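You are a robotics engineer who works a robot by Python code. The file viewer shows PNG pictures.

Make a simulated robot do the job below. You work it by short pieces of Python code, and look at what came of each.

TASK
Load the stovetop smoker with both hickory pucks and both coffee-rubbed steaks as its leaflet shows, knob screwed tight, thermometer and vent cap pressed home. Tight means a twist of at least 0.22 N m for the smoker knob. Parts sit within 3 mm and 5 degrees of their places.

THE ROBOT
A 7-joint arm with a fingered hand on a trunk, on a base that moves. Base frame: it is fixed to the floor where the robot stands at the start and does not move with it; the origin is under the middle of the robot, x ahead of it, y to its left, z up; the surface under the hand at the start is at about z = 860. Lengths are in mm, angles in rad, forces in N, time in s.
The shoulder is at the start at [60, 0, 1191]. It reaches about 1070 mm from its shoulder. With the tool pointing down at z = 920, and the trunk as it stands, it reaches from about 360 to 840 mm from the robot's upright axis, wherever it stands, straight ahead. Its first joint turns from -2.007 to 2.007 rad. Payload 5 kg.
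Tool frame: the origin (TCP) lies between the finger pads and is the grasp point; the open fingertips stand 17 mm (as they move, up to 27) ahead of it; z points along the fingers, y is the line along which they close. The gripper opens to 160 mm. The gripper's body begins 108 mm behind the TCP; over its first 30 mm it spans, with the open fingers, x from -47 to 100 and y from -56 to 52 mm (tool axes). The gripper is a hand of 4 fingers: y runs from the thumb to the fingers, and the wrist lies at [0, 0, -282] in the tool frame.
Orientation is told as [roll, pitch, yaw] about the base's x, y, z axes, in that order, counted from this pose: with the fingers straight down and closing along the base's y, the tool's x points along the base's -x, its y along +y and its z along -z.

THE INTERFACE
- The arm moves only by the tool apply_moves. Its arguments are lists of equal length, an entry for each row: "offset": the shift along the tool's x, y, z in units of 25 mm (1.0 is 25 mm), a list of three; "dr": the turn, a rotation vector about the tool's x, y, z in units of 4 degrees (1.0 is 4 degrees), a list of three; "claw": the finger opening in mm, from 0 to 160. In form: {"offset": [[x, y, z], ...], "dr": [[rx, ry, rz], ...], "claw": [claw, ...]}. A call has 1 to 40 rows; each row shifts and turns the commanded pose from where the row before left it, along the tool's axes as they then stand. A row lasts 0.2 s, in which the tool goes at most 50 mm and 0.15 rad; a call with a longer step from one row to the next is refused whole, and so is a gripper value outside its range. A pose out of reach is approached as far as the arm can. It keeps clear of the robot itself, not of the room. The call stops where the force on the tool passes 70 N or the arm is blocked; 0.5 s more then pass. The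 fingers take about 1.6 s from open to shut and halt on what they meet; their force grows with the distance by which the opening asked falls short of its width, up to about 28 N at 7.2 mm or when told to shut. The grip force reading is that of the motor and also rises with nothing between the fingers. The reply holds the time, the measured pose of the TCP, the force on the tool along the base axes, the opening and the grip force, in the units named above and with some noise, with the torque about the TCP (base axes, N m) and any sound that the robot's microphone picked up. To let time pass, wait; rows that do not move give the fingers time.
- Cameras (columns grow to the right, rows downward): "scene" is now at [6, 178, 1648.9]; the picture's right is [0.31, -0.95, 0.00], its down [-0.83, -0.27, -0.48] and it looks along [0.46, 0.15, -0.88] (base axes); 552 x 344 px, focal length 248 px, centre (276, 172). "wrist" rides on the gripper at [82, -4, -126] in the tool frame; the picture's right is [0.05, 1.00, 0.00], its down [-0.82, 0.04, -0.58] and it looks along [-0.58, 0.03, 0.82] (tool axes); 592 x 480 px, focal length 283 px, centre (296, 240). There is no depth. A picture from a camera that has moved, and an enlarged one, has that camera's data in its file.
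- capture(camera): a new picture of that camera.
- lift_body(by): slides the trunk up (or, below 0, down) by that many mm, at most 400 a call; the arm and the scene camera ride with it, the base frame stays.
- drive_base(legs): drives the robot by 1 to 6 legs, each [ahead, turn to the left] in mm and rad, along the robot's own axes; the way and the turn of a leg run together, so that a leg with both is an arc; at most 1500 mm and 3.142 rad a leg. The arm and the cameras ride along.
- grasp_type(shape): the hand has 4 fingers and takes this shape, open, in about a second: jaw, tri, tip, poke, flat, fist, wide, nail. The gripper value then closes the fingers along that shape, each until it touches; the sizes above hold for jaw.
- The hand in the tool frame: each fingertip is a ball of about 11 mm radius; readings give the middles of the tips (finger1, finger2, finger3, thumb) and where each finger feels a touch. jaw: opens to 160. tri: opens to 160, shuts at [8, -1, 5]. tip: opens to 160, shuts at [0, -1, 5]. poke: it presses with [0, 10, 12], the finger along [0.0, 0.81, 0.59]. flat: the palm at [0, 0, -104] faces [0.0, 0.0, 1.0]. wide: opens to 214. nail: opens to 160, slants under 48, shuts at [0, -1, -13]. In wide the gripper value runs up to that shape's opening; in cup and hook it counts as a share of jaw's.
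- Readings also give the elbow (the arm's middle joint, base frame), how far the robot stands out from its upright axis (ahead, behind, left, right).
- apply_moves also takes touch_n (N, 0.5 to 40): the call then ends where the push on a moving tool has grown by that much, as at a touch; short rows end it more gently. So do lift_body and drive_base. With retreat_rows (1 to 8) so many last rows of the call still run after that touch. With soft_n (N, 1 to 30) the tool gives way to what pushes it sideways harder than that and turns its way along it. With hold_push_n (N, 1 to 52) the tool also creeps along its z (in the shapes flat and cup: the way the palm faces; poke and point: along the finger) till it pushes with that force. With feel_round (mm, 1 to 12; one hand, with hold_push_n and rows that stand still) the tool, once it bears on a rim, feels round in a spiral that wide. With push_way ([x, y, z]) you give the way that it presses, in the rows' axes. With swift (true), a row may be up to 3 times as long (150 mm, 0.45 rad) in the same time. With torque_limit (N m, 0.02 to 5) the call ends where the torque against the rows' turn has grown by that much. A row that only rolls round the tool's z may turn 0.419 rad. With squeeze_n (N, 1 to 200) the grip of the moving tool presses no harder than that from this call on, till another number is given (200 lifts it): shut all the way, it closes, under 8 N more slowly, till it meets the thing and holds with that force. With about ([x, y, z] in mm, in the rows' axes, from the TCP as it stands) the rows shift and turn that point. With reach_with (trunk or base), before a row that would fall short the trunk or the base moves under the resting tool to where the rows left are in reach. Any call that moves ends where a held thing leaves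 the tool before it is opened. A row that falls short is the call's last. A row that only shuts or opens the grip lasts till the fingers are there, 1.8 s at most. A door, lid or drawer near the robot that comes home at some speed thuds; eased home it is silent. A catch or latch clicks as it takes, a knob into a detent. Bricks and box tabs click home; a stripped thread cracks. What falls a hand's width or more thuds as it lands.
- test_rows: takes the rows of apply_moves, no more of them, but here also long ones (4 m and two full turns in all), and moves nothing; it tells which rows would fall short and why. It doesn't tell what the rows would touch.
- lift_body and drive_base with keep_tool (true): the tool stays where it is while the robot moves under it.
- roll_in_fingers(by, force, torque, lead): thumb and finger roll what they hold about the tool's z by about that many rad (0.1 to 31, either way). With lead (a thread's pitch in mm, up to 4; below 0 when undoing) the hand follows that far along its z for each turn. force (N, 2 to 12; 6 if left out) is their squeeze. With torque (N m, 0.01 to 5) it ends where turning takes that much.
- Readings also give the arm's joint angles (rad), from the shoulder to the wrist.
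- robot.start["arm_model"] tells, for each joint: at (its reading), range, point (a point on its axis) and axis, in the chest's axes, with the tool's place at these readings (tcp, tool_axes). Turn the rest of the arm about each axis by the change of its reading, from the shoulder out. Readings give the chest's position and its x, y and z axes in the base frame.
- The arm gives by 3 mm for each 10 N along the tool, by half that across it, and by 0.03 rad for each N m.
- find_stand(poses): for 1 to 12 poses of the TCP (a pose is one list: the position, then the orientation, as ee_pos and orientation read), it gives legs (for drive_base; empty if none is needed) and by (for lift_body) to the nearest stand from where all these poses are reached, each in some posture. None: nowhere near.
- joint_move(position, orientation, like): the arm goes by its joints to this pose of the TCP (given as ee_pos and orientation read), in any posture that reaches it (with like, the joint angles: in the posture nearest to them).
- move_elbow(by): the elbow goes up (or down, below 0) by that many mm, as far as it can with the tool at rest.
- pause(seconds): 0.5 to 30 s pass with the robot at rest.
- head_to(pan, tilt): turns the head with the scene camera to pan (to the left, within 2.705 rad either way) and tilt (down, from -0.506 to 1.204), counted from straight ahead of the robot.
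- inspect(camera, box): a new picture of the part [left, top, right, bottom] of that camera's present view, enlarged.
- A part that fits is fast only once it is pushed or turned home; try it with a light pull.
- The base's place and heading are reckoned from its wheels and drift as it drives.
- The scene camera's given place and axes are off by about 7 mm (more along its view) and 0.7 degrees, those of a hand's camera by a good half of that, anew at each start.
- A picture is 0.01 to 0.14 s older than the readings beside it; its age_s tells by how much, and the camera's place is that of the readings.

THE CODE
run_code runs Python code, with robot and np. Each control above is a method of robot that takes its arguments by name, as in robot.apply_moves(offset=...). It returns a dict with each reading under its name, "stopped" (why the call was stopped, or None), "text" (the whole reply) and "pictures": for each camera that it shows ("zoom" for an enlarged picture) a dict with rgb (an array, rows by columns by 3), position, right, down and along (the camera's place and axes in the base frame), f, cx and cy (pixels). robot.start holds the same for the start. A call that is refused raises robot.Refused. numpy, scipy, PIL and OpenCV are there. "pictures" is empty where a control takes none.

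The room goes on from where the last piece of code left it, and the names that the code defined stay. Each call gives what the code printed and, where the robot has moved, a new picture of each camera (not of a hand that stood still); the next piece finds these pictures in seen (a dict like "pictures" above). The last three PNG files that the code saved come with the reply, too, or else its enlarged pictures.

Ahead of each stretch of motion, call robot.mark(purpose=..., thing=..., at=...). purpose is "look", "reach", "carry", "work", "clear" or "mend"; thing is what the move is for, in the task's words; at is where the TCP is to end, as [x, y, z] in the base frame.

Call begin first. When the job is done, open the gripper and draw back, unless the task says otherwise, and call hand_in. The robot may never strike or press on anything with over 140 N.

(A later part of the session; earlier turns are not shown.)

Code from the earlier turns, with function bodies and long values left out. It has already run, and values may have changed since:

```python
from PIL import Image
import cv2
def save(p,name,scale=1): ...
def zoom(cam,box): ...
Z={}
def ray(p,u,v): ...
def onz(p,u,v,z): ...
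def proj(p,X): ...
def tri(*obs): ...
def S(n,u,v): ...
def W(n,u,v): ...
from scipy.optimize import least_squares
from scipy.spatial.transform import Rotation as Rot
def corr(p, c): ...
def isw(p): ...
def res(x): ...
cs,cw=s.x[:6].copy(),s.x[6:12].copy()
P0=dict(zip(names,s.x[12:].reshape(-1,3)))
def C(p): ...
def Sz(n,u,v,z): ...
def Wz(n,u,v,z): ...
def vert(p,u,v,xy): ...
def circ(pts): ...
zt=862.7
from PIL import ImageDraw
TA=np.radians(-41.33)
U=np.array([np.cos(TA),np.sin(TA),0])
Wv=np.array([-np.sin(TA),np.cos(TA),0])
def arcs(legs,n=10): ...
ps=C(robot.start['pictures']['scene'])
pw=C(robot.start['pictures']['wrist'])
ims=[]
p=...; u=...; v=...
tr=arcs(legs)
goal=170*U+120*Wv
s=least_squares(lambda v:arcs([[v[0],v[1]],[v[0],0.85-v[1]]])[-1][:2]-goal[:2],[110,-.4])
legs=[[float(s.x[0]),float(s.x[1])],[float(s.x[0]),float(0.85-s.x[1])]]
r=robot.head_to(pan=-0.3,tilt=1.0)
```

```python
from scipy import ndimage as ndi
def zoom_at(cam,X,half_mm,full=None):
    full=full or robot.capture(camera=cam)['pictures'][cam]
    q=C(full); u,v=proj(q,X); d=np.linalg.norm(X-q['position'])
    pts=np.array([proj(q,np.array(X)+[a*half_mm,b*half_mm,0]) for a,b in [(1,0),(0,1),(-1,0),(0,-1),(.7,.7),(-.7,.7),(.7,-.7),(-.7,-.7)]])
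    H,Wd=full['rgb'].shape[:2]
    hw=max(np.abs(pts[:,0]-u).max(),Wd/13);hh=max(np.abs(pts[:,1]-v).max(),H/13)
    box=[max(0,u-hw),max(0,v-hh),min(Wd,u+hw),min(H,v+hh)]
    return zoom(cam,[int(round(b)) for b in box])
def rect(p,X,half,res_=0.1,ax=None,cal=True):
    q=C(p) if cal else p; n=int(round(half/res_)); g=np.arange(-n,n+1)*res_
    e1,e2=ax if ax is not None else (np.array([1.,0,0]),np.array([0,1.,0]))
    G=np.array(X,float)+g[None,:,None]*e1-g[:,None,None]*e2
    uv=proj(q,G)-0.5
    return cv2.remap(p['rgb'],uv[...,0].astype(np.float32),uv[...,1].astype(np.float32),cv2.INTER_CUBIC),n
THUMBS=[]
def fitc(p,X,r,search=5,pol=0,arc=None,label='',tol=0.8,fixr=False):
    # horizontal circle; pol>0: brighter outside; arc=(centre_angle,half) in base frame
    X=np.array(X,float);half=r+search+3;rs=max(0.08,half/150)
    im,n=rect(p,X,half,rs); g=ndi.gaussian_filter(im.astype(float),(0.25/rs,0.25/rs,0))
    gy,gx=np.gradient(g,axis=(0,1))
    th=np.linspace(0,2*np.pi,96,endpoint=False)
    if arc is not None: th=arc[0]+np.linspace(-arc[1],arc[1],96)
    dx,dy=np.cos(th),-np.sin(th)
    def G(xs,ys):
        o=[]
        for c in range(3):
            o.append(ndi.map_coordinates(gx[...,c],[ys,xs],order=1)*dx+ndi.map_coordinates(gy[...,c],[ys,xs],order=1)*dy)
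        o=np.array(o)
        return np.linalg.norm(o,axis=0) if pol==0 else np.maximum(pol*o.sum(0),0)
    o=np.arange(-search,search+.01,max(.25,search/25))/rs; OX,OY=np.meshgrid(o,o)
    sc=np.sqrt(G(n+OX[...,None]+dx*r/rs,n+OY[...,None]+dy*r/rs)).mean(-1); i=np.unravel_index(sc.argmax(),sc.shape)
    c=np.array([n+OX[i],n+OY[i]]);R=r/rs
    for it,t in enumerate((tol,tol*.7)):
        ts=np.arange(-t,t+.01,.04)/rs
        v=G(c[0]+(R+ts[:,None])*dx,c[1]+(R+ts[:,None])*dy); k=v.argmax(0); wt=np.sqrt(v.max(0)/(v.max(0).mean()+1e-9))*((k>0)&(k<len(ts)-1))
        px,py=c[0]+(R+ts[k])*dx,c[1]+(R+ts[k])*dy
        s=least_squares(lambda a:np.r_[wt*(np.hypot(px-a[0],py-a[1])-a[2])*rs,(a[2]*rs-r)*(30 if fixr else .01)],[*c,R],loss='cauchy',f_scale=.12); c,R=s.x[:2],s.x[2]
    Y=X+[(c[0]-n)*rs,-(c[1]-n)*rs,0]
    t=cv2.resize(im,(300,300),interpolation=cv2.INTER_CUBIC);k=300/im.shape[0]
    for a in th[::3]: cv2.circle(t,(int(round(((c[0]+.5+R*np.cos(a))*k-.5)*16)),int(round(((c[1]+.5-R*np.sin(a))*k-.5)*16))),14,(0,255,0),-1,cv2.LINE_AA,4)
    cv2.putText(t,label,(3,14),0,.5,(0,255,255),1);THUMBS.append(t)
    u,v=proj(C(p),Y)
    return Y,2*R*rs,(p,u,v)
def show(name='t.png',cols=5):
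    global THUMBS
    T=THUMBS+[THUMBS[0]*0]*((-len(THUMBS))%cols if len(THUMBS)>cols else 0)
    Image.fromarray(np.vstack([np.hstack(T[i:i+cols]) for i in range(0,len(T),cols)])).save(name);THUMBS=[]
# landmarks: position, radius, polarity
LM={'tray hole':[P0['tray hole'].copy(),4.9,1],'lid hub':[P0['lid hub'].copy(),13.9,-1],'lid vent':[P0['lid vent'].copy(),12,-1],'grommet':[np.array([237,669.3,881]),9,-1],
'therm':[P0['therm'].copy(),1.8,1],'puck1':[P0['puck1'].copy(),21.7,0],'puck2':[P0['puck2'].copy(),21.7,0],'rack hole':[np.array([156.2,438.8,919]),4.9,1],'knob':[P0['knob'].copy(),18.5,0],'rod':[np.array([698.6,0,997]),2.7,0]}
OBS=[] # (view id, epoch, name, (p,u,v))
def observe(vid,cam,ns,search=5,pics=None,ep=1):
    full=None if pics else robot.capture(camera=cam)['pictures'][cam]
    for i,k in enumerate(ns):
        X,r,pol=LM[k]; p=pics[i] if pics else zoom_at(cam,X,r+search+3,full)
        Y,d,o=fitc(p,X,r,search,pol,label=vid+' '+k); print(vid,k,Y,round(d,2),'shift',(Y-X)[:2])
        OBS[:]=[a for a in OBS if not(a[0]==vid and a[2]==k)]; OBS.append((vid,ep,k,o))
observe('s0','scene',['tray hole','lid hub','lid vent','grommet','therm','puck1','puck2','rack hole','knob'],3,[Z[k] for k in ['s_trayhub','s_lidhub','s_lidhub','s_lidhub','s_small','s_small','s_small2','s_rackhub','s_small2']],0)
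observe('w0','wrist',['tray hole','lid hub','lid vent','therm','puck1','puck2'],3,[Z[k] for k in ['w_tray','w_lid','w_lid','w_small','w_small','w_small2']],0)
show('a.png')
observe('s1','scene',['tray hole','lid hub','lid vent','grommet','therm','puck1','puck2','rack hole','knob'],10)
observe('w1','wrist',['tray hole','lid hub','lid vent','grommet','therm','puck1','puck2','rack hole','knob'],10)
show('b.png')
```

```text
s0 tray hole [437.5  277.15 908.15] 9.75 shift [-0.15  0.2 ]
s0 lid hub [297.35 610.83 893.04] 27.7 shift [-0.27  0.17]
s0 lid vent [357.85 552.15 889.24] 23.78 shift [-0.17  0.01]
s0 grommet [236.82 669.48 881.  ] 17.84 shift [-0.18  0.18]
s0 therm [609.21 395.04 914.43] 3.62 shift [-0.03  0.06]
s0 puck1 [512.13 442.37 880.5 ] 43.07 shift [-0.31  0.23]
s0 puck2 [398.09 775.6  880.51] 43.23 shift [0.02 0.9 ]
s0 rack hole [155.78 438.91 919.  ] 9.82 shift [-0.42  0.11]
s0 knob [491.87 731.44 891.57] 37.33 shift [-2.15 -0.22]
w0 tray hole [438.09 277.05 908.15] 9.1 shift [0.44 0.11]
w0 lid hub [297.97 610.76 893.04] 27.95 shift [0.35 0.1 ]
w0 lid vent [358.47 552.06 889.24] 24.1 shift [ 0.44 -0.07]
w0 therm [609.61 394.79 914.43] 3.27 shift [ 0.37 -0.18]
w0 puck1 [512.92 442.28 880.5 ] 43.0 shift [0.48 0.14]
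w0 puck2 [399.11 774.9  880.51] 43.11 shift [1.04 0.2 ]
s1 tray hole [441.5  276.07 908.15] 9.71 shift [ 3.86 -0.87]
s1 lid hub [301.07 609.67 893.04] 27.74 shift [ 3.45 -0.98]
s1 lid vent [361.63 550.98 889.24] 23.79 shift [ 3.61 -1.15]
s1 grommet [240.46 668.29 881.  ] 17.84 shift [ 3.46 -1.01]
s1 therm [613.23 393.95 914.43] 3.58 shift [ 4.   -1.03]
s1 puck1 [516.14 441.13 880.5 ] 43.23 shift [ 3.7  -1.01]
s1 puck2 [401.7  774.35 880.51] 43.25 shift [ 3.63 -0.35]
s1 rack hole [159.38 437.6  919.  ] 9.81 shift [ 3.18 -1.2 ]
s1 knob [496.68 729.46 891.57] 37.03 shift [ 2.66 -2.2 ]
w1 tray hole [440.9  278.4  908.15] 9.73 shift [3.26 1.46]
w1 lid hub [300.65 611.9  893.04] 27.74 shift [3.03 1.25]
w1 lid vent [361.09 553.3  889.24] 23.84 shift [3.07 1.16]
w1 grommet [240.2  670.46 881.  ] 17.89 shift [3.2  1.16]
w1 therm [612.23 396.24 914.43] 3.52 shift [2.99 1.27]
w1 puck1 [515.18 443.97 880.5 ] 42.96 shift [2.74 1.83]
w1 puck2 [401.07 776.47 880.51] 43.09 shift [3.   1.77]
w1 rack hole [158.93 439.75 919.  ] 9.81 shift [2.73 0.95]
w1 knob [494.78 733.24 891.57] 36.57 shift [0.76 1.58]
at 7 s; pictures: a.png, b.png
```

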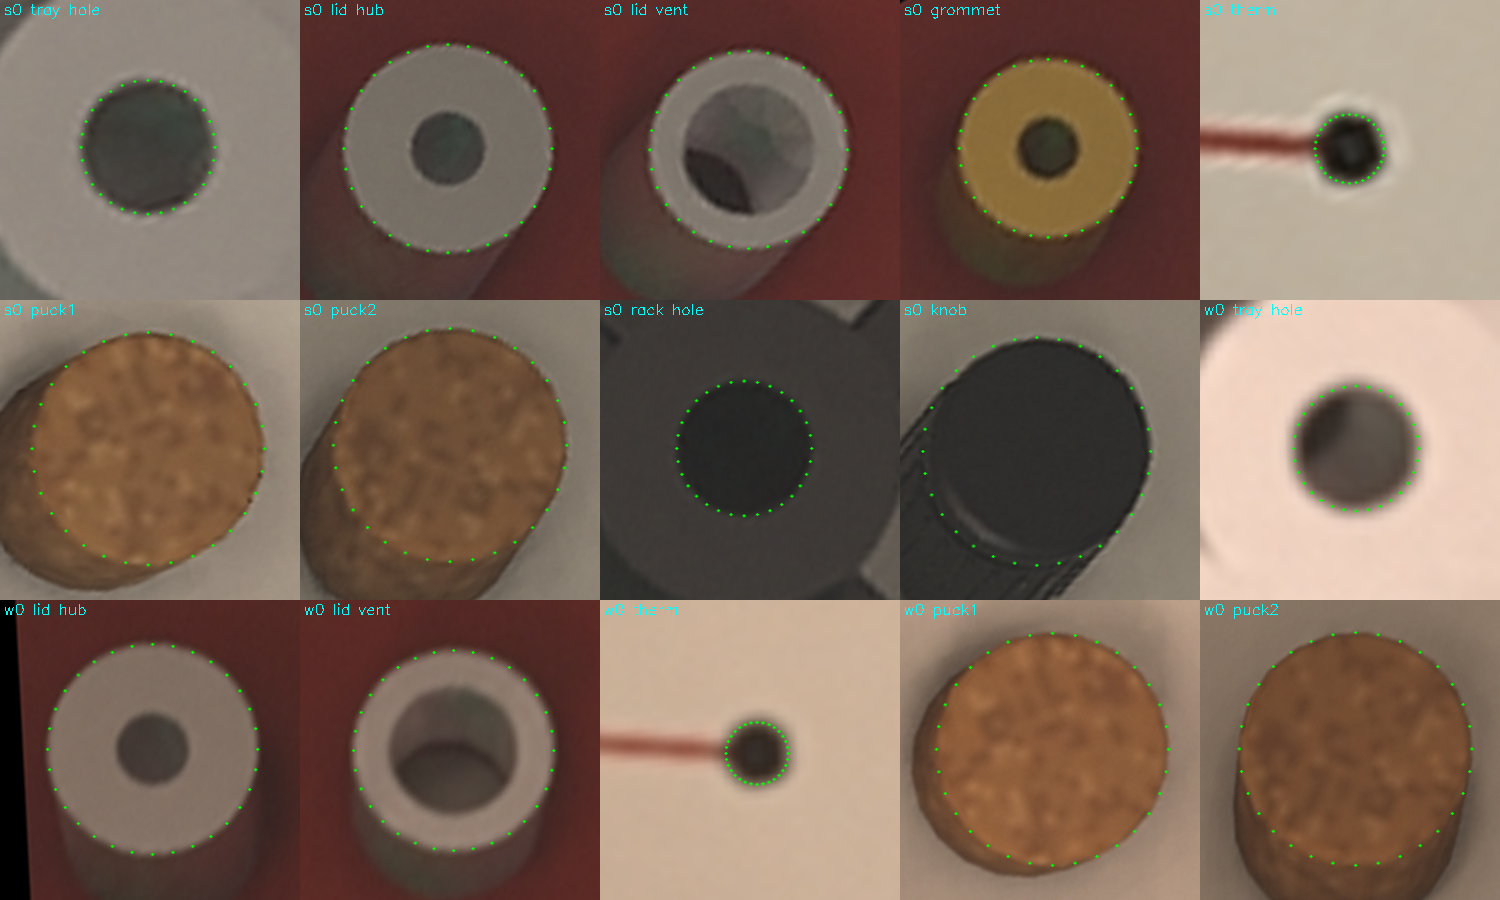

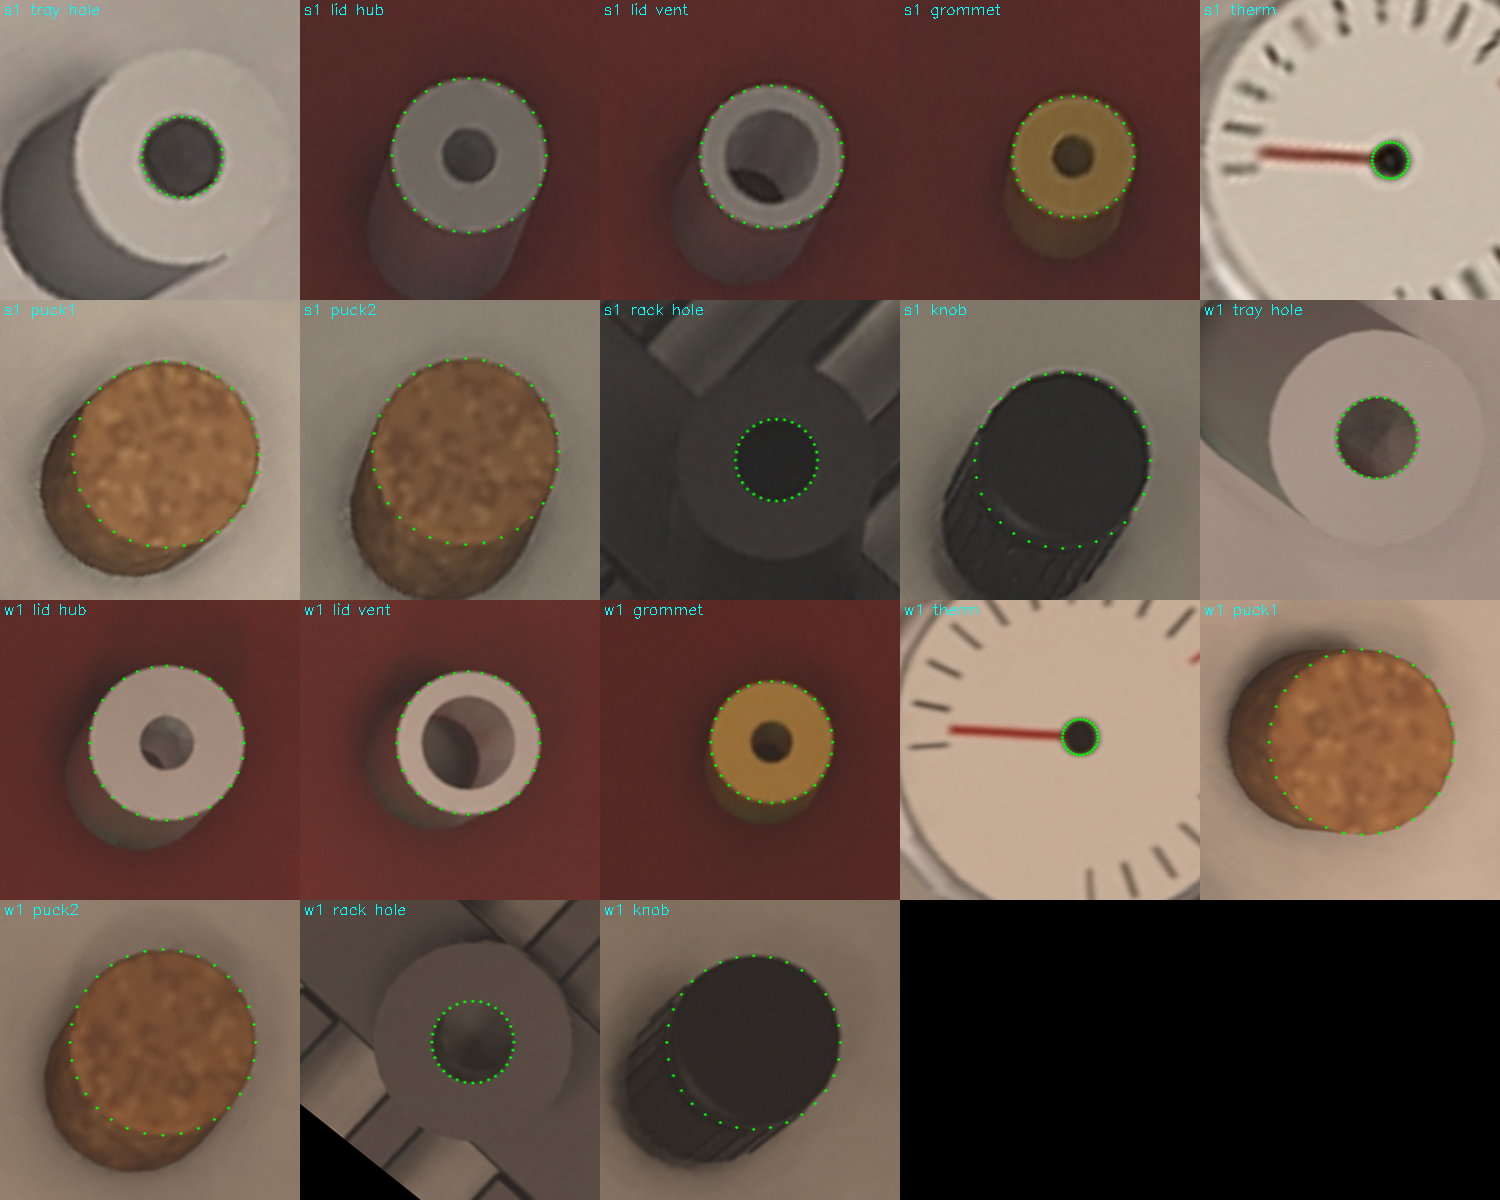

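```python
def drift(X,d):  # epoch-0 frame -> present frame
    c,s_=np.cos(d[2]),np.sin(d[2]); X=np.array(X,float); o=np.array([400,400,0.]); Y=X-o
    return np.array([c*Y[0]-s_*Y[1]+d[0],s_*Y[0]+c*Y[1]+d[1],Y[2]])+o
def undrift(X,d): return drift(np.array(X)-[d[0],d[1],0],[0,0,-d[2]])
DR=np.zeros(3); EXTRA=[]
def BA(verbose=True,skip=('knob',)):
    global cs,cw,DR,VIEW
    ob=[o for o in OBS if o[2] not in skip]
    ns=sorted({o[2] for o in ob}); vs=sorted({o[0] for o in ob})
    def unpack(x):
        return x[:6],x[6:12],x[12:15],dict(zip(ns,x[15:15+3*len(ns)].reshape(-1,3))),dict(zip(vs,x[15+3*len(ns):].reshape(-1,6)))
    Rs={}
    for i,(vid,ep,k,(p,u,v)) in enumerate(ob):
        R=np.stack([p['right'],p['down'],p['along']],1); a,_,b=np.linalg.svd(R); Rs[i]=a@b
    def f(x,det=False):
        a,b,d,P,V=unpack(x); r=list(a/[5,5,9,.009,.009,.009])+list(b/[3,3,5,.005,.005,.005])+list(d/[10,10,.01]);E=[]
        M={}
        for vid in vs:
            r+=list(V[vid]/([.25,.25,.25,.0005,.0005,.0005] if vid[0]=='w' else [.3,.3,.3,.001,.001,.001]))
            c=(b if vid[0]=='w' else a)+V[vid]; M[vid]=(c[:3],Rot.from_rotvec(c[3:]).as_matrix())
        for i,(vid,ep,k,(p,u,v)) in enumerate(ob):
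            X=P[k] if ep else undrift(P[k],d); t,Rc=M[vid]
            Y=Rc.T@(Rs[i].T@(X-p['position'])-t)
            e=Y[:2]-Y[2]*np.array([u-p['cx'],v-p['cy']])/p['f']; E.append(e)
            r+=list(e/((.25 if 'puck' in k else .08)+Y[2]*1.2e-4))
        for k in ns: r+=list((P[k]-LM[k][0])/[30,30,10])
        r.append((P['puck1'][2]-P['puck2'][2])/.2)
        for g in EXTRA: r+=list(np.atleast_1d(g(P)))
        return (np.array(r),E) if det else np.array(r)
    x0=np.r_[cs,cw,DR,np.concatenate([LM[k][0] for k in ns]),np.zeros(6*len(vs))]
    sc=np.r_[[1,1,1,.001,.001,.001]*2,1,1,.001,np.ones(3*len(ns)),[1,1,1,.001,.001,.001]*len(vs)]
    s=least_squares(f,x0,x_scale=sc,loss='soft_l1',f_scale=2,max_nfev=25)
    a,b,d,P,V=unpack(s.x); cs,cw,DR,VIEW=a.copy(),b.copy(),d.copy(),V
    sd=np.sqrt(np.diag(np.linalg.inv(s.jac.T@s.jac))); sP=unpack(sd)[3]
    for k in ns: LM[k][0]=P[k].copy()
    if verbose:
        print('cost',round(s.cost,1),'n',len(ob),'cs',cs[:3],np.degrees(cs[3:]),'cw',cw[:3],np.degrees(cw[3:]),'sd',sd[6:9],np.degrees(sd[9:12]),'drift',DR[:2],np.degrees(DR[2]))
        for k in ns: print('  ',k,P[k],sP[k])
        for o,e in zip(ob,f(s.x,True)[1]):
            if np.linalg.norm(e)>.4: print('  big',o[0],o[2],e)
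BA()
R0=np.diag([-1.,1,-1])
def Rof(o): return Rot.from_euler('xyz',o).as_matrix()@R0
last=r
class St: pass
st=St(); st.p=np.array(r['ee_pos'],float); st.R=Rof(r['orientation']); st.yaw=r['orientation'][2]; st.claw=160.; st.tilt=np.zeros(3)
def Ryt(yaw,tilt=(0,0,0)): return Rof([0,0,yaw])@Rot.from_rotvec(tilt).as_matrix()
def torows(poses):
    p,R=st.p,st.R; off=[];dr=[];cl=[]
    for q,Q,c in poses:
        off.append((R.T@(q-p)/25).tolist()); dr.append((np.degrees(Rot.from_matrix(R.T@Q).as_rotvec())/4).tolist()); cl.append(float(c)); p,R=q,Q
    return dict(offset=off,dr=dr,claw=cl)
def plan(wps,v=42,wv=.135,blend=60,ease=True):
    # wps: (pos,yaw,claw[,tilt]); corners are rounded
    K=[np.r_[st.p,st.yaw,st.claw,st.tilt]]
    for w in wps: K.append(np.r_[w[0],K[-1][3] if w[1] is None else w[1],K[-1][4] if w[2] is None else w[2],w[3] if len(w)>3 else K[-1][5:8]])
    K=np.array(K); cost=lambda d:np.maximum(np.linalg.norm(d[...,:3],axis=-1)/v,np.hypot(d[...,3],np.linalg.norm(d[...,5:8],axis=-1))/wv)
    pts=[K[0]]
    for i in range(1,len(K)-1):
        a,b,c=K[i-1:i+2]; la,lc=np.linalg.norm((a-b)[:3])+1e-6,np.linalg.norm((c-b)[:3])+1e-6
        A=b+(a-b)*min(blend/la,.5 if i>1 else .8);B=b+(c-b)*min(blend/lc,.5 if i<len(K)-2 else .8)
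        pts+=[(1-t)**2*A+2*t*(1-t)*b+t*t*B for t in np.linspace(0,1,15)]
    pts=np.array(pts+[K[-1]]); s=np.r_[0,np.cumsum(cost(np.diff(pts,axis=0))+1e-9)]
    if ease:
        n=int(np.ceil(s[-1]))
        while True:
            n=max(n,1); w=np.minimum(1,np.minimum(np.arange(1,n+1)/2.5,np.arange(n,0,-1)/3.2))
            if w.sum()>=s[-1]: break
            n+=1
    else: w=np.ones(max(1,int(np.ceil(s[-1]-1e-6))))
    t=np.cumsum(w)/w.sum()*s[-1]
    return np.stack([np.interp(t,s,pts[:,j]) for j in range(8)],1)
def toposes(Q): return [(q[:3],Ryt(q[3],q[5:8]),q[4]) for q in Q]
def sync(r):
    st.p=np.array(r['ee_pos'],float); o=r['orientation']; st.yaw=st.yaw+(o[2]-st.yaw+np.pi)%(2*np.pi)-np.pi; st.R=Rof(o); st.tilt=Rot.from_matrix(Rof([0,0,st.yaw]).T@st.R).as_rotvec()
def brief(r):
    for l in r['text'].split('\n'):
        if not l.startswith(('trunk tr','robot x','stands','chest','head','shape','elbow')): print(l)
    print('meas-cmd',np.array(r['ee_pos'])-st.p,np.degrees(Rot.from_matrix(Rof(r['orientation'])@st.R.T).as_rotvec()),'stopped',r['stopped'])
def run(Q,quiet=False,**kw):
    global last
    for i in range(0,len(Q),40):
        q=Q[i:i+40]; r=robot.apply_moves(**torows(toposes(q)),**kw); last=r
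        st.p=q[-1,:3].copy();st.yaw=q[-1,3];st.claw=q[-1,4];st.tilt=q[-1,5:8].copy();st.R=Ryt(st.yaw,st.tilt)
        if r['stopped']: 
            if not quiet: brief(r)
            sync(r); return r
    if not quiet: brief(r)
    return r
def test(Q):
    r=robot.test_rows(**torows(toposes(Q[:40] if len(Q)<=40 else Q[np.linspace(0,len(Q)-1,40).round().astype(int)]))); print(len(Q),r['text']); return r
p2=LM['puck2'][0]
Q=plan([([p2[0],p2[1],1010],.85,72,[0,0,0]),([p2[0],p2[1],882],.85,72)]); r=test(Q); print(r.keys())
```

```text
cost 2.1 n 30 cs [-3.94  1.36 -4.24] [-0.03 -0.56 -0.02] cw [ 0.62 -0.61 -0.36] [-0.07 -0.15  0.09] sd [2.01 2.52 2.58] [0.12 0.14 0.18] drift [ 3.16 -1.31] 0.030332702655778632
   grommet [238.45 669.84 881.33] [2.67 3.53 3.33]
   lid hub [299.07 611.07 893.27] [2.61 3.22 3.19]
   lid vent [359.69 552.25 889.24] [2.61 3.   3.19]
   puck1 [515.04 442.33 879.1 ] [2.99 2.79 3.25]
   puck2 [400.79 777.   879.09] [3.38 4.26 3.25]
   rack hole [156.74 438.64 920.46] [1.9  2.33 3.13]
   therm [611.67 394.33 914.22] [3.38 2.85 3.15]
   tray hole [439.28 276.41 908.33] [2.38 2.15 3.15]
15 every row is in reach
fingertips at the last pose, as now bent (base frame): [[313.0, 814.0, 876.0], [333.0, 837.0, 876.0], [353.0, 859.0, 876.0], [470.0, 717.0, 878.0]]
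dict_keys(['stopped', 'text', 'every row is in reach', 'fingertips at the last pose, as now bent (base frame)', 'pictures'])
at 7 s; pictures: scene, wrist
```

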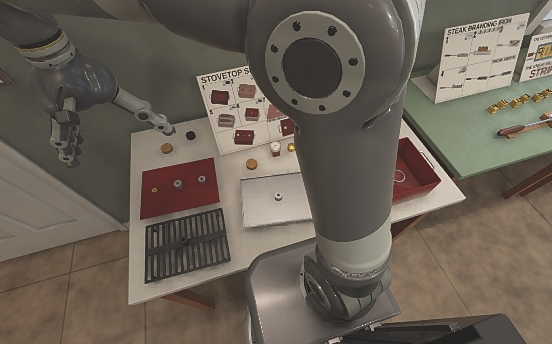

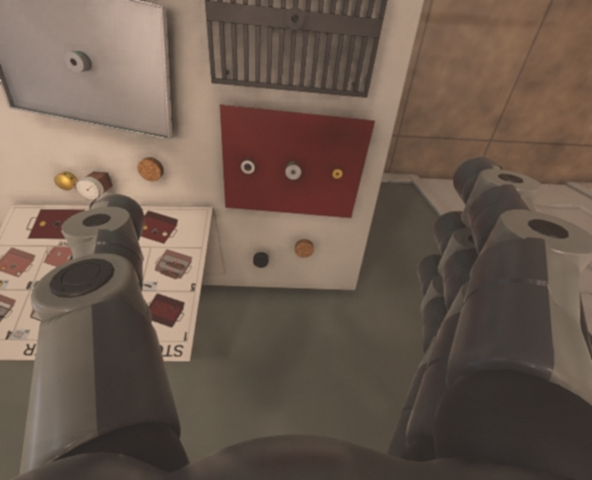

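```python
robot.mark(purpose='reach',thing='hickory puck',at=[p2[0],p2[1],882])
Q=plan([([p2[0],p2[1],1010],.85,66,[0,0,0]),([p2[0],p2[1],935],.85,66)]); r=run(Q)
```

```text
time: 10.3
ee_pos: [402.8, 777.0, 932.2]
orientation: [0.0, 0.0, 0.849]
ft_force: [-0.6, 0.1, -0.2]
torque: [-0.01, -0.04, -0.04]
grip_width: 66.9
finger_force: 0.1
fingertips: [[30.4, 44.4, 6.0], [0.0, 44.3, 6.2], [-30.0, 44.3, 6.1], [0.5, -46.1, 3.4]]
joint angles: [-0.415, 1.274, 0.372, 0.565, -0.84, 1.597, -1.428]
joints allow a turn about the tool's z of: [4.538, -1.571]
meas-cmd [ 2.01  0.   -2.8 ] [ 0.    0.   -0.06] stopped None
at 10 s; pictures: scene, wrist
```

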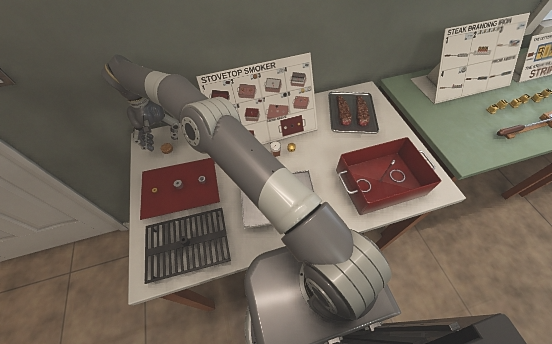

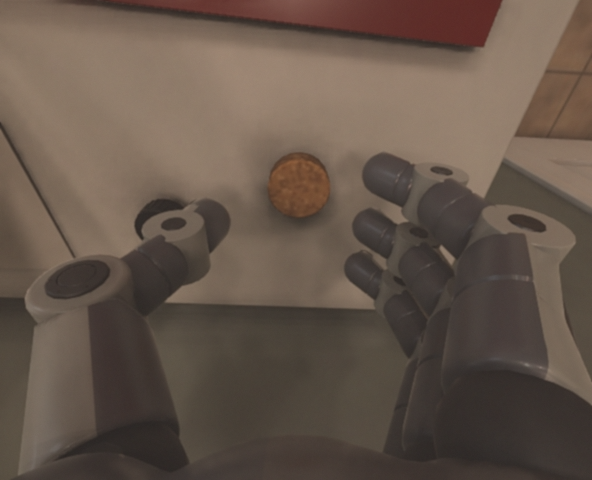

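```python
observe('w2','wrist',['puck2'],4)
LM['rod'][0]=drift([698.6,0,997],DR)
LM['ringR']=[drift([751.6,-46.2,872],DR),27,-1]; LM['ringL']=[drift([646.6,45.9,872],DR),27,-1]
observe('s0','scene',['ringR'],3,[Z['s_rod']],0)
observe('s1','scene',['rod','ringR','ringL'],4)
show('a.png')
BA()
Z['s1_hand']=zoom('scene',[115,95,200,165]); Z['s1_pan']=zoom('scene',[328,130,448,218]); Z['s1_steak']=zoom('scene',[322,86,388,138])
Z['s1_p5']=zoom('scene',[212,105,264,145]); 
save(np.vstack([np.hstack([Z['s1_hand']['rgb'],Z['s1_pan']['rgb']]),np.hstack([Z['s1_steak']['rgb'],Z['s1_p5']['rgb']])]),'b.png',1.5)
Z['w2']=robot.capture(camera='wrist')['pictures']['wrist']; save(Z['w2'],'c.png',2.5)
```

```text
w2 puck2 [402.45 778.96 879.09] 43.08 shift [1.66 1.97]
s0 ringR [751.86 -45.4  872.  ] 53.58 shift [-3.14  1.92]
s1 rod [701.46  -1.49 997.  ] 5.9 shift [-0.51 -0.34]
s1 ringR [754.14 -47.91 872.  ] 53.71 shift [-0.86 -0.58]
s1 ringL [649.2   44.25 872.  ] 53.69 shift [-0.75 -0.47]
cost 11.1 n 35 cs [-3.47  1.59 -7.2 ] [ 0.06 -0.59  0.05] cw [ 1.47  0.53 -1.33] [-0.21 -0.15  0.16] sd [1.79 2.36 2.45] [0.08 0.06 0.11] drift [ 2.66 -1.38] -0.013478428202590504
   grommet [239.33 673.24 879.95] [1.67 2.64 3.07]
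   lid hub [300.26 614.   891.9 ] [1.69 2.45 2.91]
   lid vent [361.15 554.7  887.96] [1.76 2.32 2.92]
   puck1 [517.37 443.93 877.66] [2.1  2.12 2.95]
   puck2 [403.04 781.19 877.66] [1.99 2.86 2.95]
   rack hole [156.77 440.53 918.98] [1.47 1.99 2.86]
   ringL [650.61  43.7  872.06] [7.1  2.04 9.75]
   ringR [759.32 -49.24 868.32] [4.34 2.5  4.32]
   rod [703.22  -2.47 997.14] [9.03 2.37 9.58]
   therm [614.49 395.45 913.08] [2.42 2.11 2.89]
   tray hole [440.81 277.03 906.8 ] [1.89 1.8  2.83]
  big s0 ringR [0.15 0.37]
at 10 s; pictures: a.png, b.png, c.png
```

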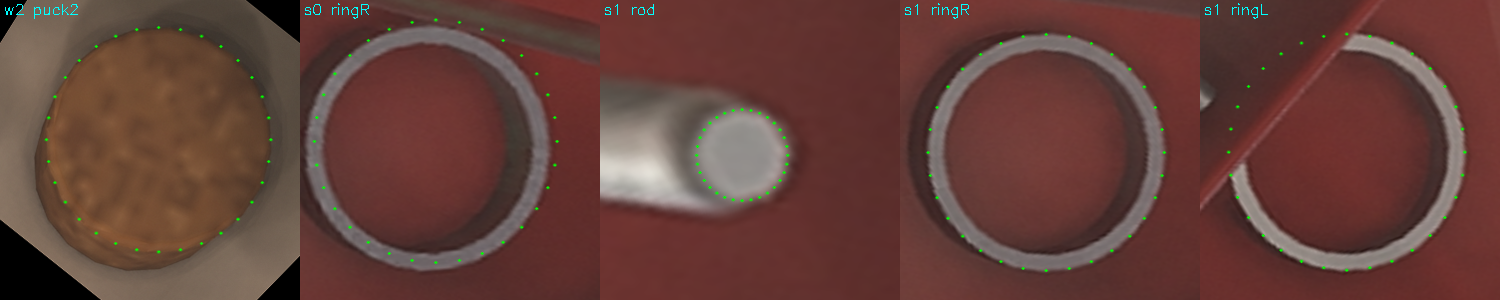

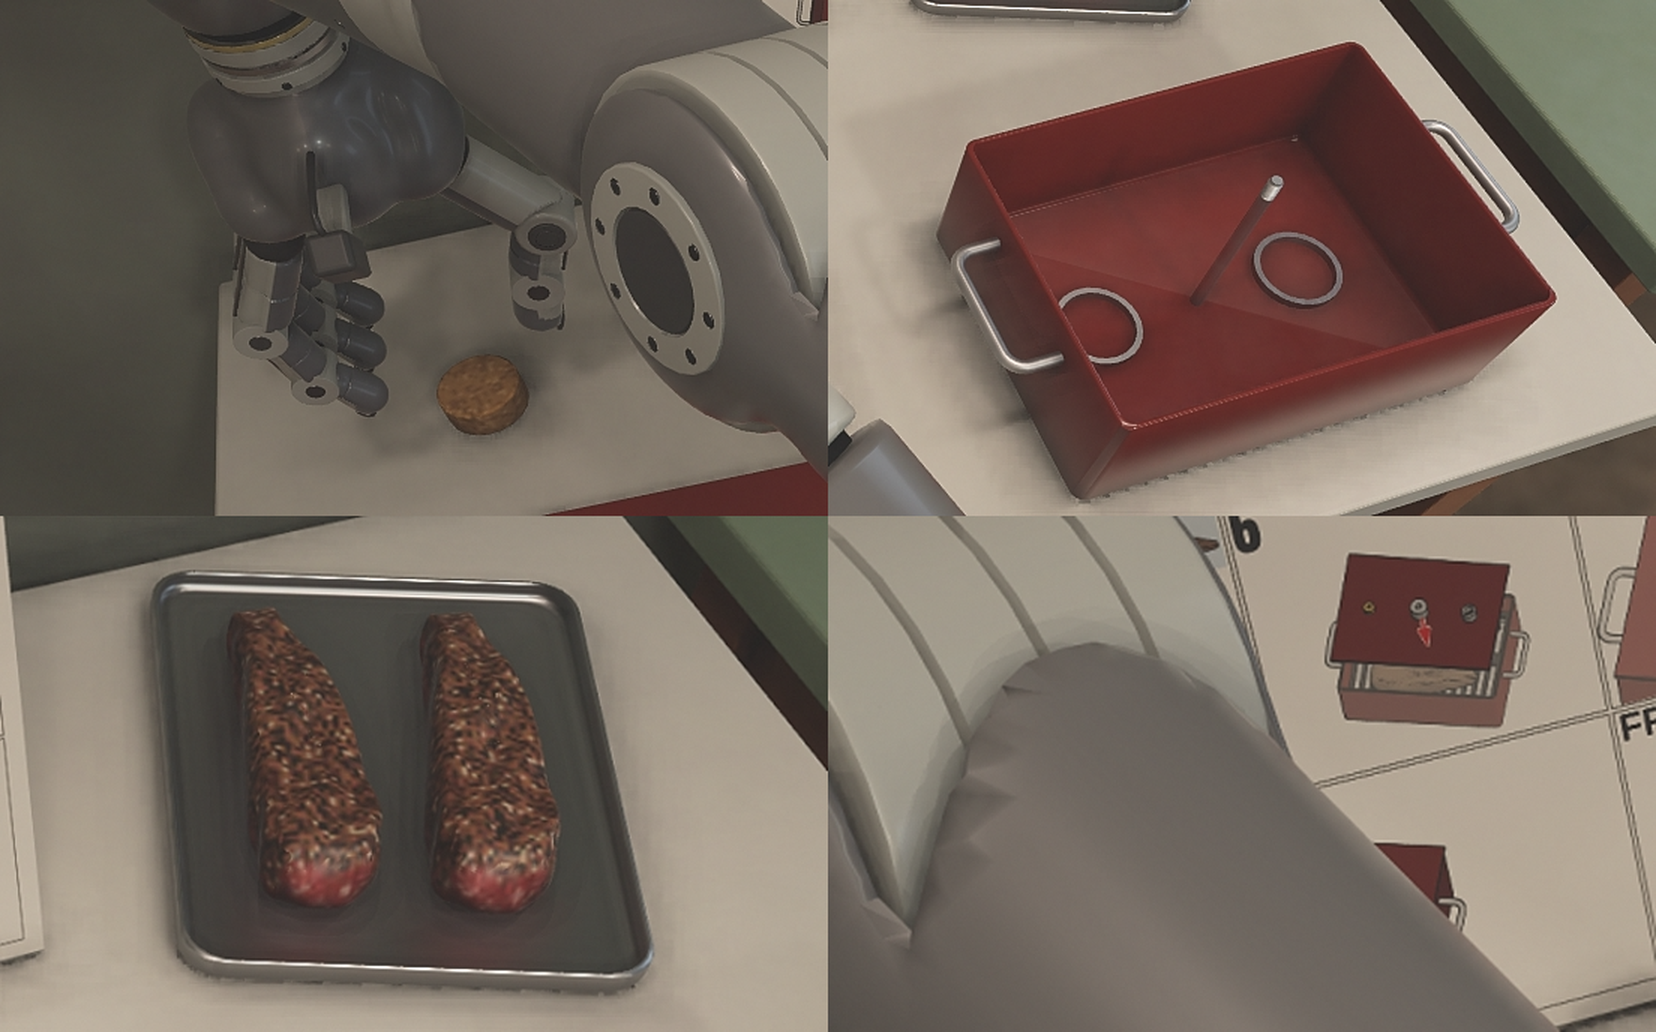

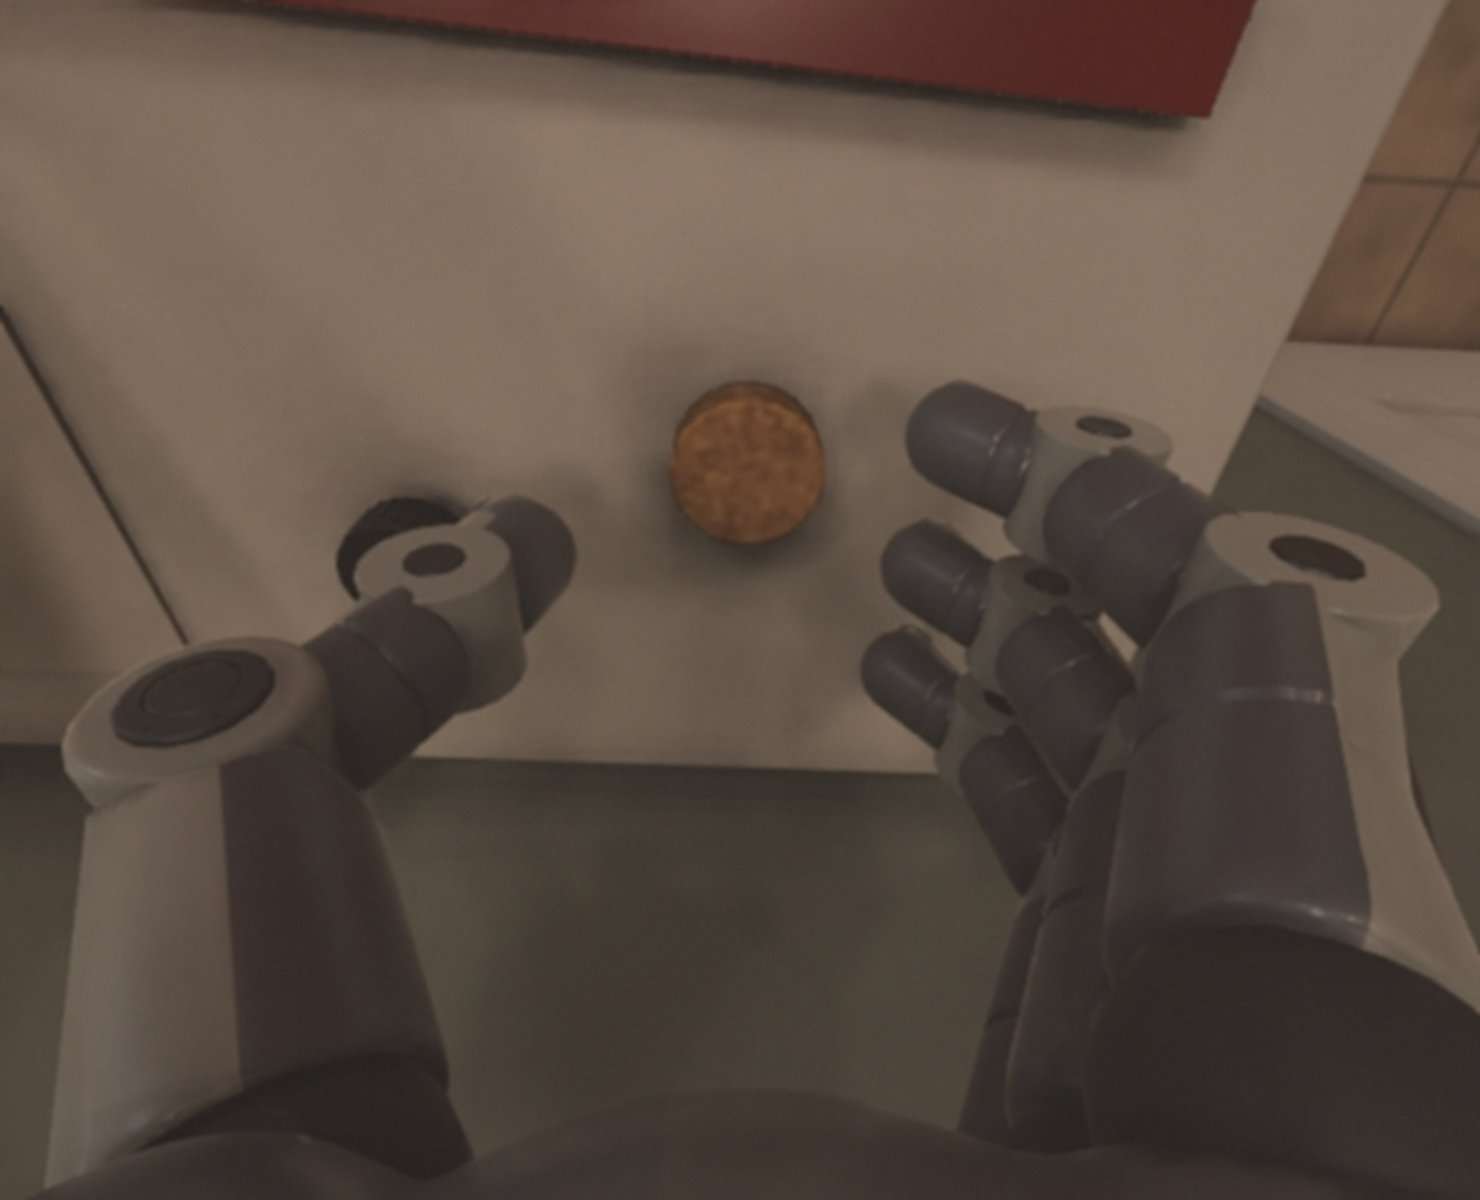

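```python
LM['ringR'][0]=np.array([751.6,-46.2,871])
observe('s0','scene',['ringR'],5,[Z['s_rod']],0); THUMBS.clear()
EXTRA[:]=[lambda P:(P['ringL'][2]-P['ringR'][2])/.1, lambda P:((P['ringL']+P['ringR'])/2-P['rod'])[:2]/.15]
BA()
def toolcam(p,r):
    q=dict(C(p)); R=Rof(r['orientation']); 
    q['position']=R.T@(q['position']-np.array(r['ee_pos']))
    for k in ('right','down','along'): q[k]=R.T@q[k]
    return q
def onx(q,u,v,x):
    o,d=ray(q,u,v); return o+d*(x-o[0])/d[0]
q=toolcam(Z['w2'],last); print(q['position'],q['right'],q['down'],q['along'])
for n,u,v,x in [('f PIP',1318,557,43),('f PIP out',1438,595,43),('f DIP',1103,427,41),('f DIP out',1172,445,41),('t MCP',193,697,15),('t MCP out',64,750,15),('t IP',434,560,13),('t IP out',355,580,13)]:
    print(n,onx(q,u/2.5,v/2.5,x))
qs=toolcam(Z['s1_hand'],last)
for n,a,b in [('f PIP',(260,343),(1318,557)),('f DIP',(315,392),(1103,427)),('t MCP',(546,236),(193,697)),('t IP',(538,293),(434,560))]:
    print(n,tri((qs,a[0]/1.5,a[1]/1.5),(q,b[0]/2.5,b[1]/2.5)))
def balls(p,r,name,k=1.5,rad=11):
    q=toolcam(p,r); im=cv2.resize(p['rgb'],None,fx=k,fy=k,interpolation=cv2.INTER_CUBIC)
    for t in r['fingertips']:
        t=np.array(t); d=t-q['position']; D=np.linalg.norm(d); d/=D; a=np.cross(d,[0,1,0]);a/=np.linalg.norm(a);b=np.cross(d,a)
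        for th in np.linspace(0,6.28,40):
            u,v=proj(q,t+rad/np.sqrt(1-(rad/D)**2)*(a*np.cos(th)+b*np.sin(th)))*k; cv2.circle(im,(int((u-.5)*16),int((v-.5)*16)),16,(0,255,0),-1,cv2.LINE_AA,4)
    return im
a=zoom('wrist',[325,140,445,300]);b=zoom('wrist',[170,180,260,260])
save(np.hstack([balls(b,last,''),balls(a,last,'')]),'a.png')
```

```text
s0 ringR [753.23 -48.62 871.  ] 53.95 shift [ 1.63 -2.42]
cost 3.3 n 35 cs [-3.08  1.95 -6.44] [ 0.09 -0.58  0.06] cw [ 0.99  0.7  -0.29] [-0.2  -0.16  0.17] sd [1.72 2.35 2.36] [0.07 0.06 0.11] drift [ 2.89 -0.77] 0.007983940597269002
   grommet [240.21 673.64 878.74] [1.63 2.59 2.89]
   lid hub [301.17 614.33 890.76] [1.65 2.41 2.73]
   lid vent [362.11 555.   886.8 ] [1.72 2.28 2.73]
   puck1 [518.44 444.16 876.52] [2.05 2.09 2.74]
   puck2 [404.01 781.64 876.52] [1.94 2.8  2.74]
   rack hole [157.57 440.73 917.89] [1.42 1.97 2.71]
   ringL [650.9   43.39 871.43] [3.2  1.99 3.56]
   ringR [755.95 -49.25 871.43] [3.79 2.35 3.56]
   rod [703.43  -2.91 996.48] [3.49 2.15 3.11]
   therm [615.67 395.65 911.93] [2.35 2.09 2.7 ]
   tray hole [441.83 277.14 905.69] [1.84 1.78 2.65]
[  82.08   -3.88 -125.54] [0.05 1.   0.  ] [-0.81  0.04 -0.58] [-0.58  0.03  0.81]
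f PIP [ 43.    62.96 -57.91]
f PIP out [ 43.    71.15 -64.78]
f DIP [ 41.    57.19 -15.24]
f DIP out [ 41.    65.41 -21.62]
t MCP [ 15.   -72.09 -57.87]
t MCP out [ 15.   -81.21 -67.45]
t IP [ 13.   -54.67 -19.96]
t IP out [ 13.   -65.3  -27.05]
f PIP (array([ 41.81,  64.98, -55.89]), [0.03, 0.03])
f DIP (array([ 40.57,  57.9 , -14.23]), [0.14, 0.14])
t MCP (array([ 15.5 , -71.58, -58.38]), [0.01, 0.01])
t IP (array([ 13.19, -54.57, -19.91]), [0.2, 0.2])
at 10 s; pictures: a.png
```

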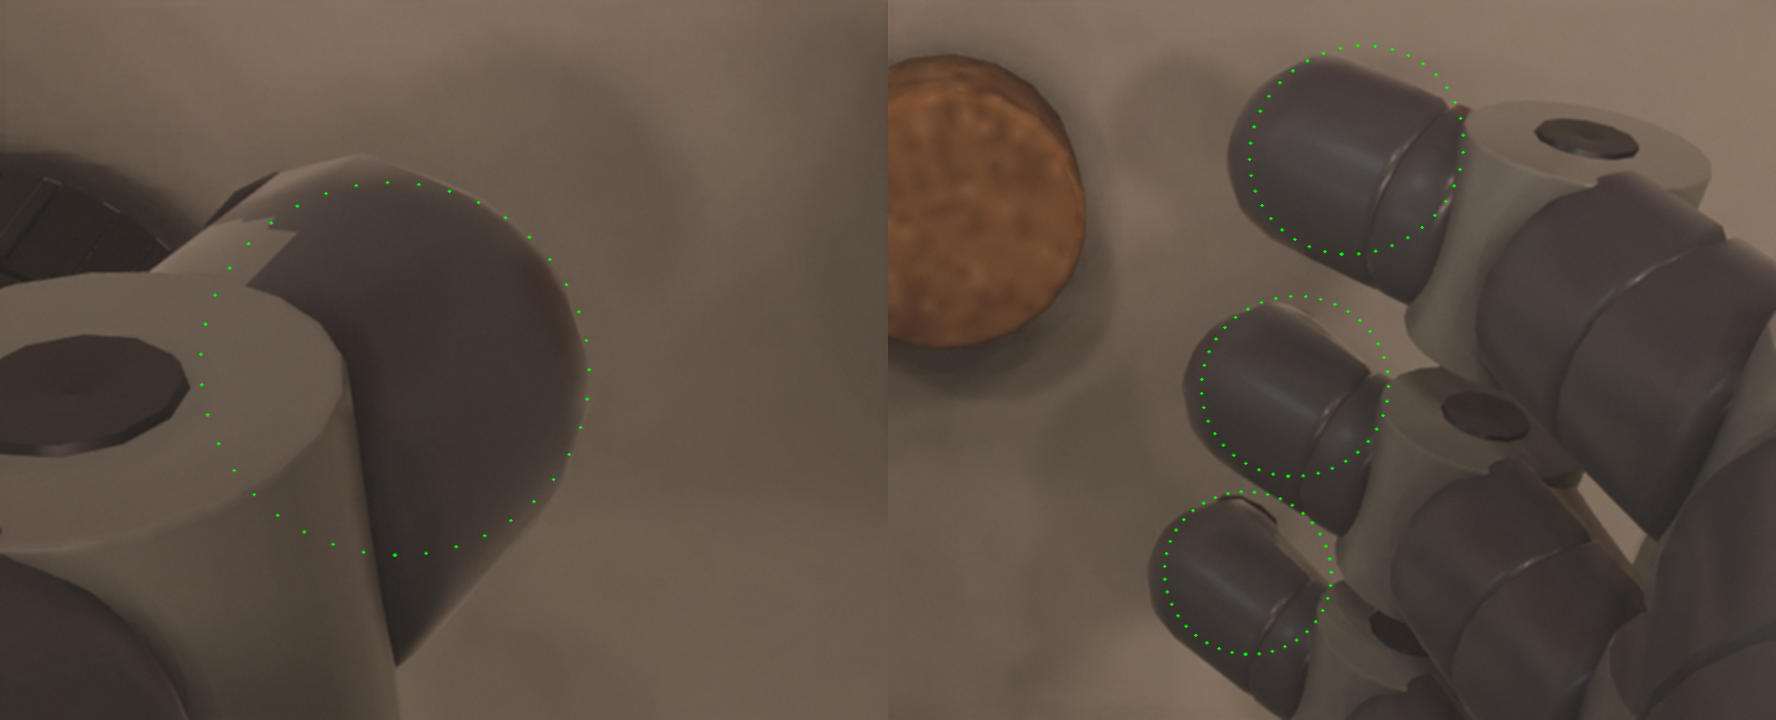

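```python
def go(wps,quiet=False,v=42,wv=.135,blend=60,ease=True,nosync=False,**kw):
    if not nosync: sync(last)
    wps=[w if len(w)>3 else tuple(w)+([0,0,0],) for w in wps]
    return run(plan(wps,v=v,wv=wv,blend=blend,ease=ease),quiet=quiet,**kw)
r=go([([403.2,780.2,884],.85,60)],v=15,touch_n=4)
observe('w3','wrist',['puck2'],4); show('a.png')
BA()
```

```text
time: 12.8
ee_pos: [401.6, 779.9, 886.3]
orientation: [0.0, 0.0, 0.849]
ft_force: [0.2, -0.3, 0.1]
torque: [0.02, 0.02, 0.0]
grip_width: 60.7
finger_force: 0.0
fingertips: [[30.6, 40.8, 6.1], [-0.2, 40.6, 6.4], [-29.5, 41.0, 6.8], [0.0, -43.3, 4.3]]
joint angles: [-0.429, 1.358, 0.368, 0.517, -0.829, 1.55, -1.412]
joints allow a turn about the tool's z of: [4.538, -1.571]
meas-cmd [-1.6 -0.3  2.3] [ 0.    0.   -0.06] stopped None
w3 puck2 [400.7  784.49 876.52] 43.91 shift [-3.31  2.85]
cost 24.4 n 36 cs [-2.57  2.06 -5.98] [ 0.07 -0.73 -0.12] cw [ 1.88 -0.24 -0.46] [-0.21  0.01  0.  ] sd [1.79 2.25 2.36] [0.06 0.08 0.13] drift [ 2.6  -1.11] 0.012669678914989173
   grommet [237.71 674.06 878.7 ] [1.9  2.54 2.85]
   lid hub [298.89 615.01 890.65] [1.86 2.38 2.69]
   lid vent [360.06 555.96 886.61] [1.87 2.28 2.69]
   puck1 [516.78 445.79 876.25] [2.08 2.17 2.69]
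   puck2 [401.06 782.89 876.25] [2.23 2.78 2.69]
   rack hole [156.07 440.88 917.73] [1.55 1.95 2.67]
   ringL [651.26  45.62 870.25] [3.13 2.15 3.53]
   ringR [756.65 -46.62 870.25] [3.71 2.53 3.53]
   rod [703.95  -0.5  995.46] [3.42 2.32 3.09]
   therm [614.31 397.7  911.4 ] [2.33 2.23 2.66]
   tray hole [440.92 278.5  905.24] [1.83 1.86 2.62]
  big w2 puck2 [ 0.99 -0.02]
  big w3 puck2 [-1.63 -0.03]
at 13 s; pictures: scene, wrist, a.png
```

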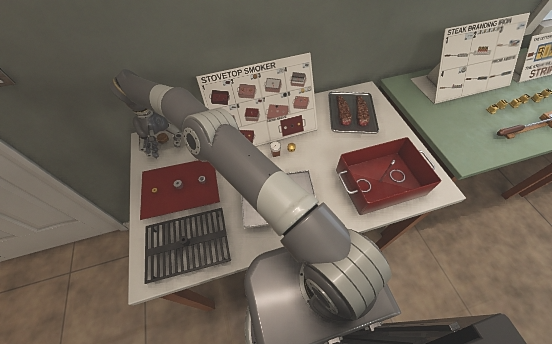

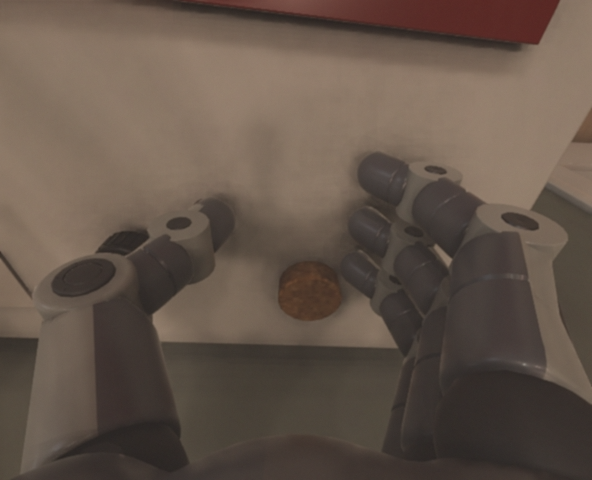

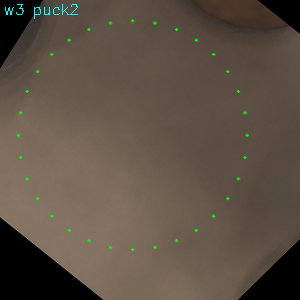

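```python
OBS[:]=[o for o in OBS if o[0]!='w3']
BA(False)
full=robot.capture(camera='wrist')['pictures']['wrist']
X=onz(C(full),310,295,LM['puck2'][0][2]); print(X)
LM['puck2b']=[X,21.6,0]
observe('w3','wrist',['puck2b'],5)
observe('s3','scene',['lid hub','lid vent','grommet','rack hole','rod','ringR','ringL'],4)
show('a.png')
save(zoom('scene',[125,105,205,165]),'b.png',2.5)
print(last['text'])
```

```text
[431.61 833.54 875.44]
w3 puck2b [434.96 837.62 875.44] 43.54 shift [3.35 4.09]
s3 lid hub [301.17 614.73 889.69] 28.0 shift [-0.22 -0.02]
s3 lid vent [362.21 555.3  885.72] 24.01 shift [-0.18 -0.07]
s3 grommet [240.15 674.13 877.67] 18.04 shift [-0.24  0.04]
s3 rack hole [157.46 440.84 916.85] 9.89 shift [-0.23 -0.18]
s3 rod [704.19  -2.85 995.41] 5.92 shift [0.09 0.12]
s3 ringR [756.86 -49.29 870.23] 53.95 shift [0.19 0.07]
s3 ringL [651.55  43.39 870.23] 53.98 shift [0.04 0.02]
time: 12.8
ee_pos: [401.6, 779.9, 886.3]
orientation: [0.0, 0.0, 0.849]
ft_force: [0.2, -0.3, 0.1]
torque: [0.02, 0.02, 0.0]
grip_width: 60.7
finger_force: 0.0
shape: jaw
fingertips: [[30.6, 40.8, 6.1], [-0.2, 40.6, 6.4], [-29.5, 41.0, 6.8], [0.0, -43.3, 4.3]]
joint angles: [-0.429, 1.358, 0.368, 0.517, -0.829, 1.55, -1.412]
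elbow: [349.1, 394.1, 1239.2]
joints allow a turn about the tool's z of: [4.538, -1.571]
trunk travel left (down, up): [-800.0, 190.0]
robot x, y, heading: [202.8, -25.8, 0.85]
stands out: [782.0, 302.0, 469.0, 345.0]
chest position: [207.6, -24.9, 1190.8]
chest axes: [[0.6612, 0.7502, 0.0], [-0.7502, 0.6612, -0.0002], [-0.0001, 0.0001, 1.0]]
head pan, tilt: [-0.302, 1.0]
at 13 s; pictures: a.png, b.png
```

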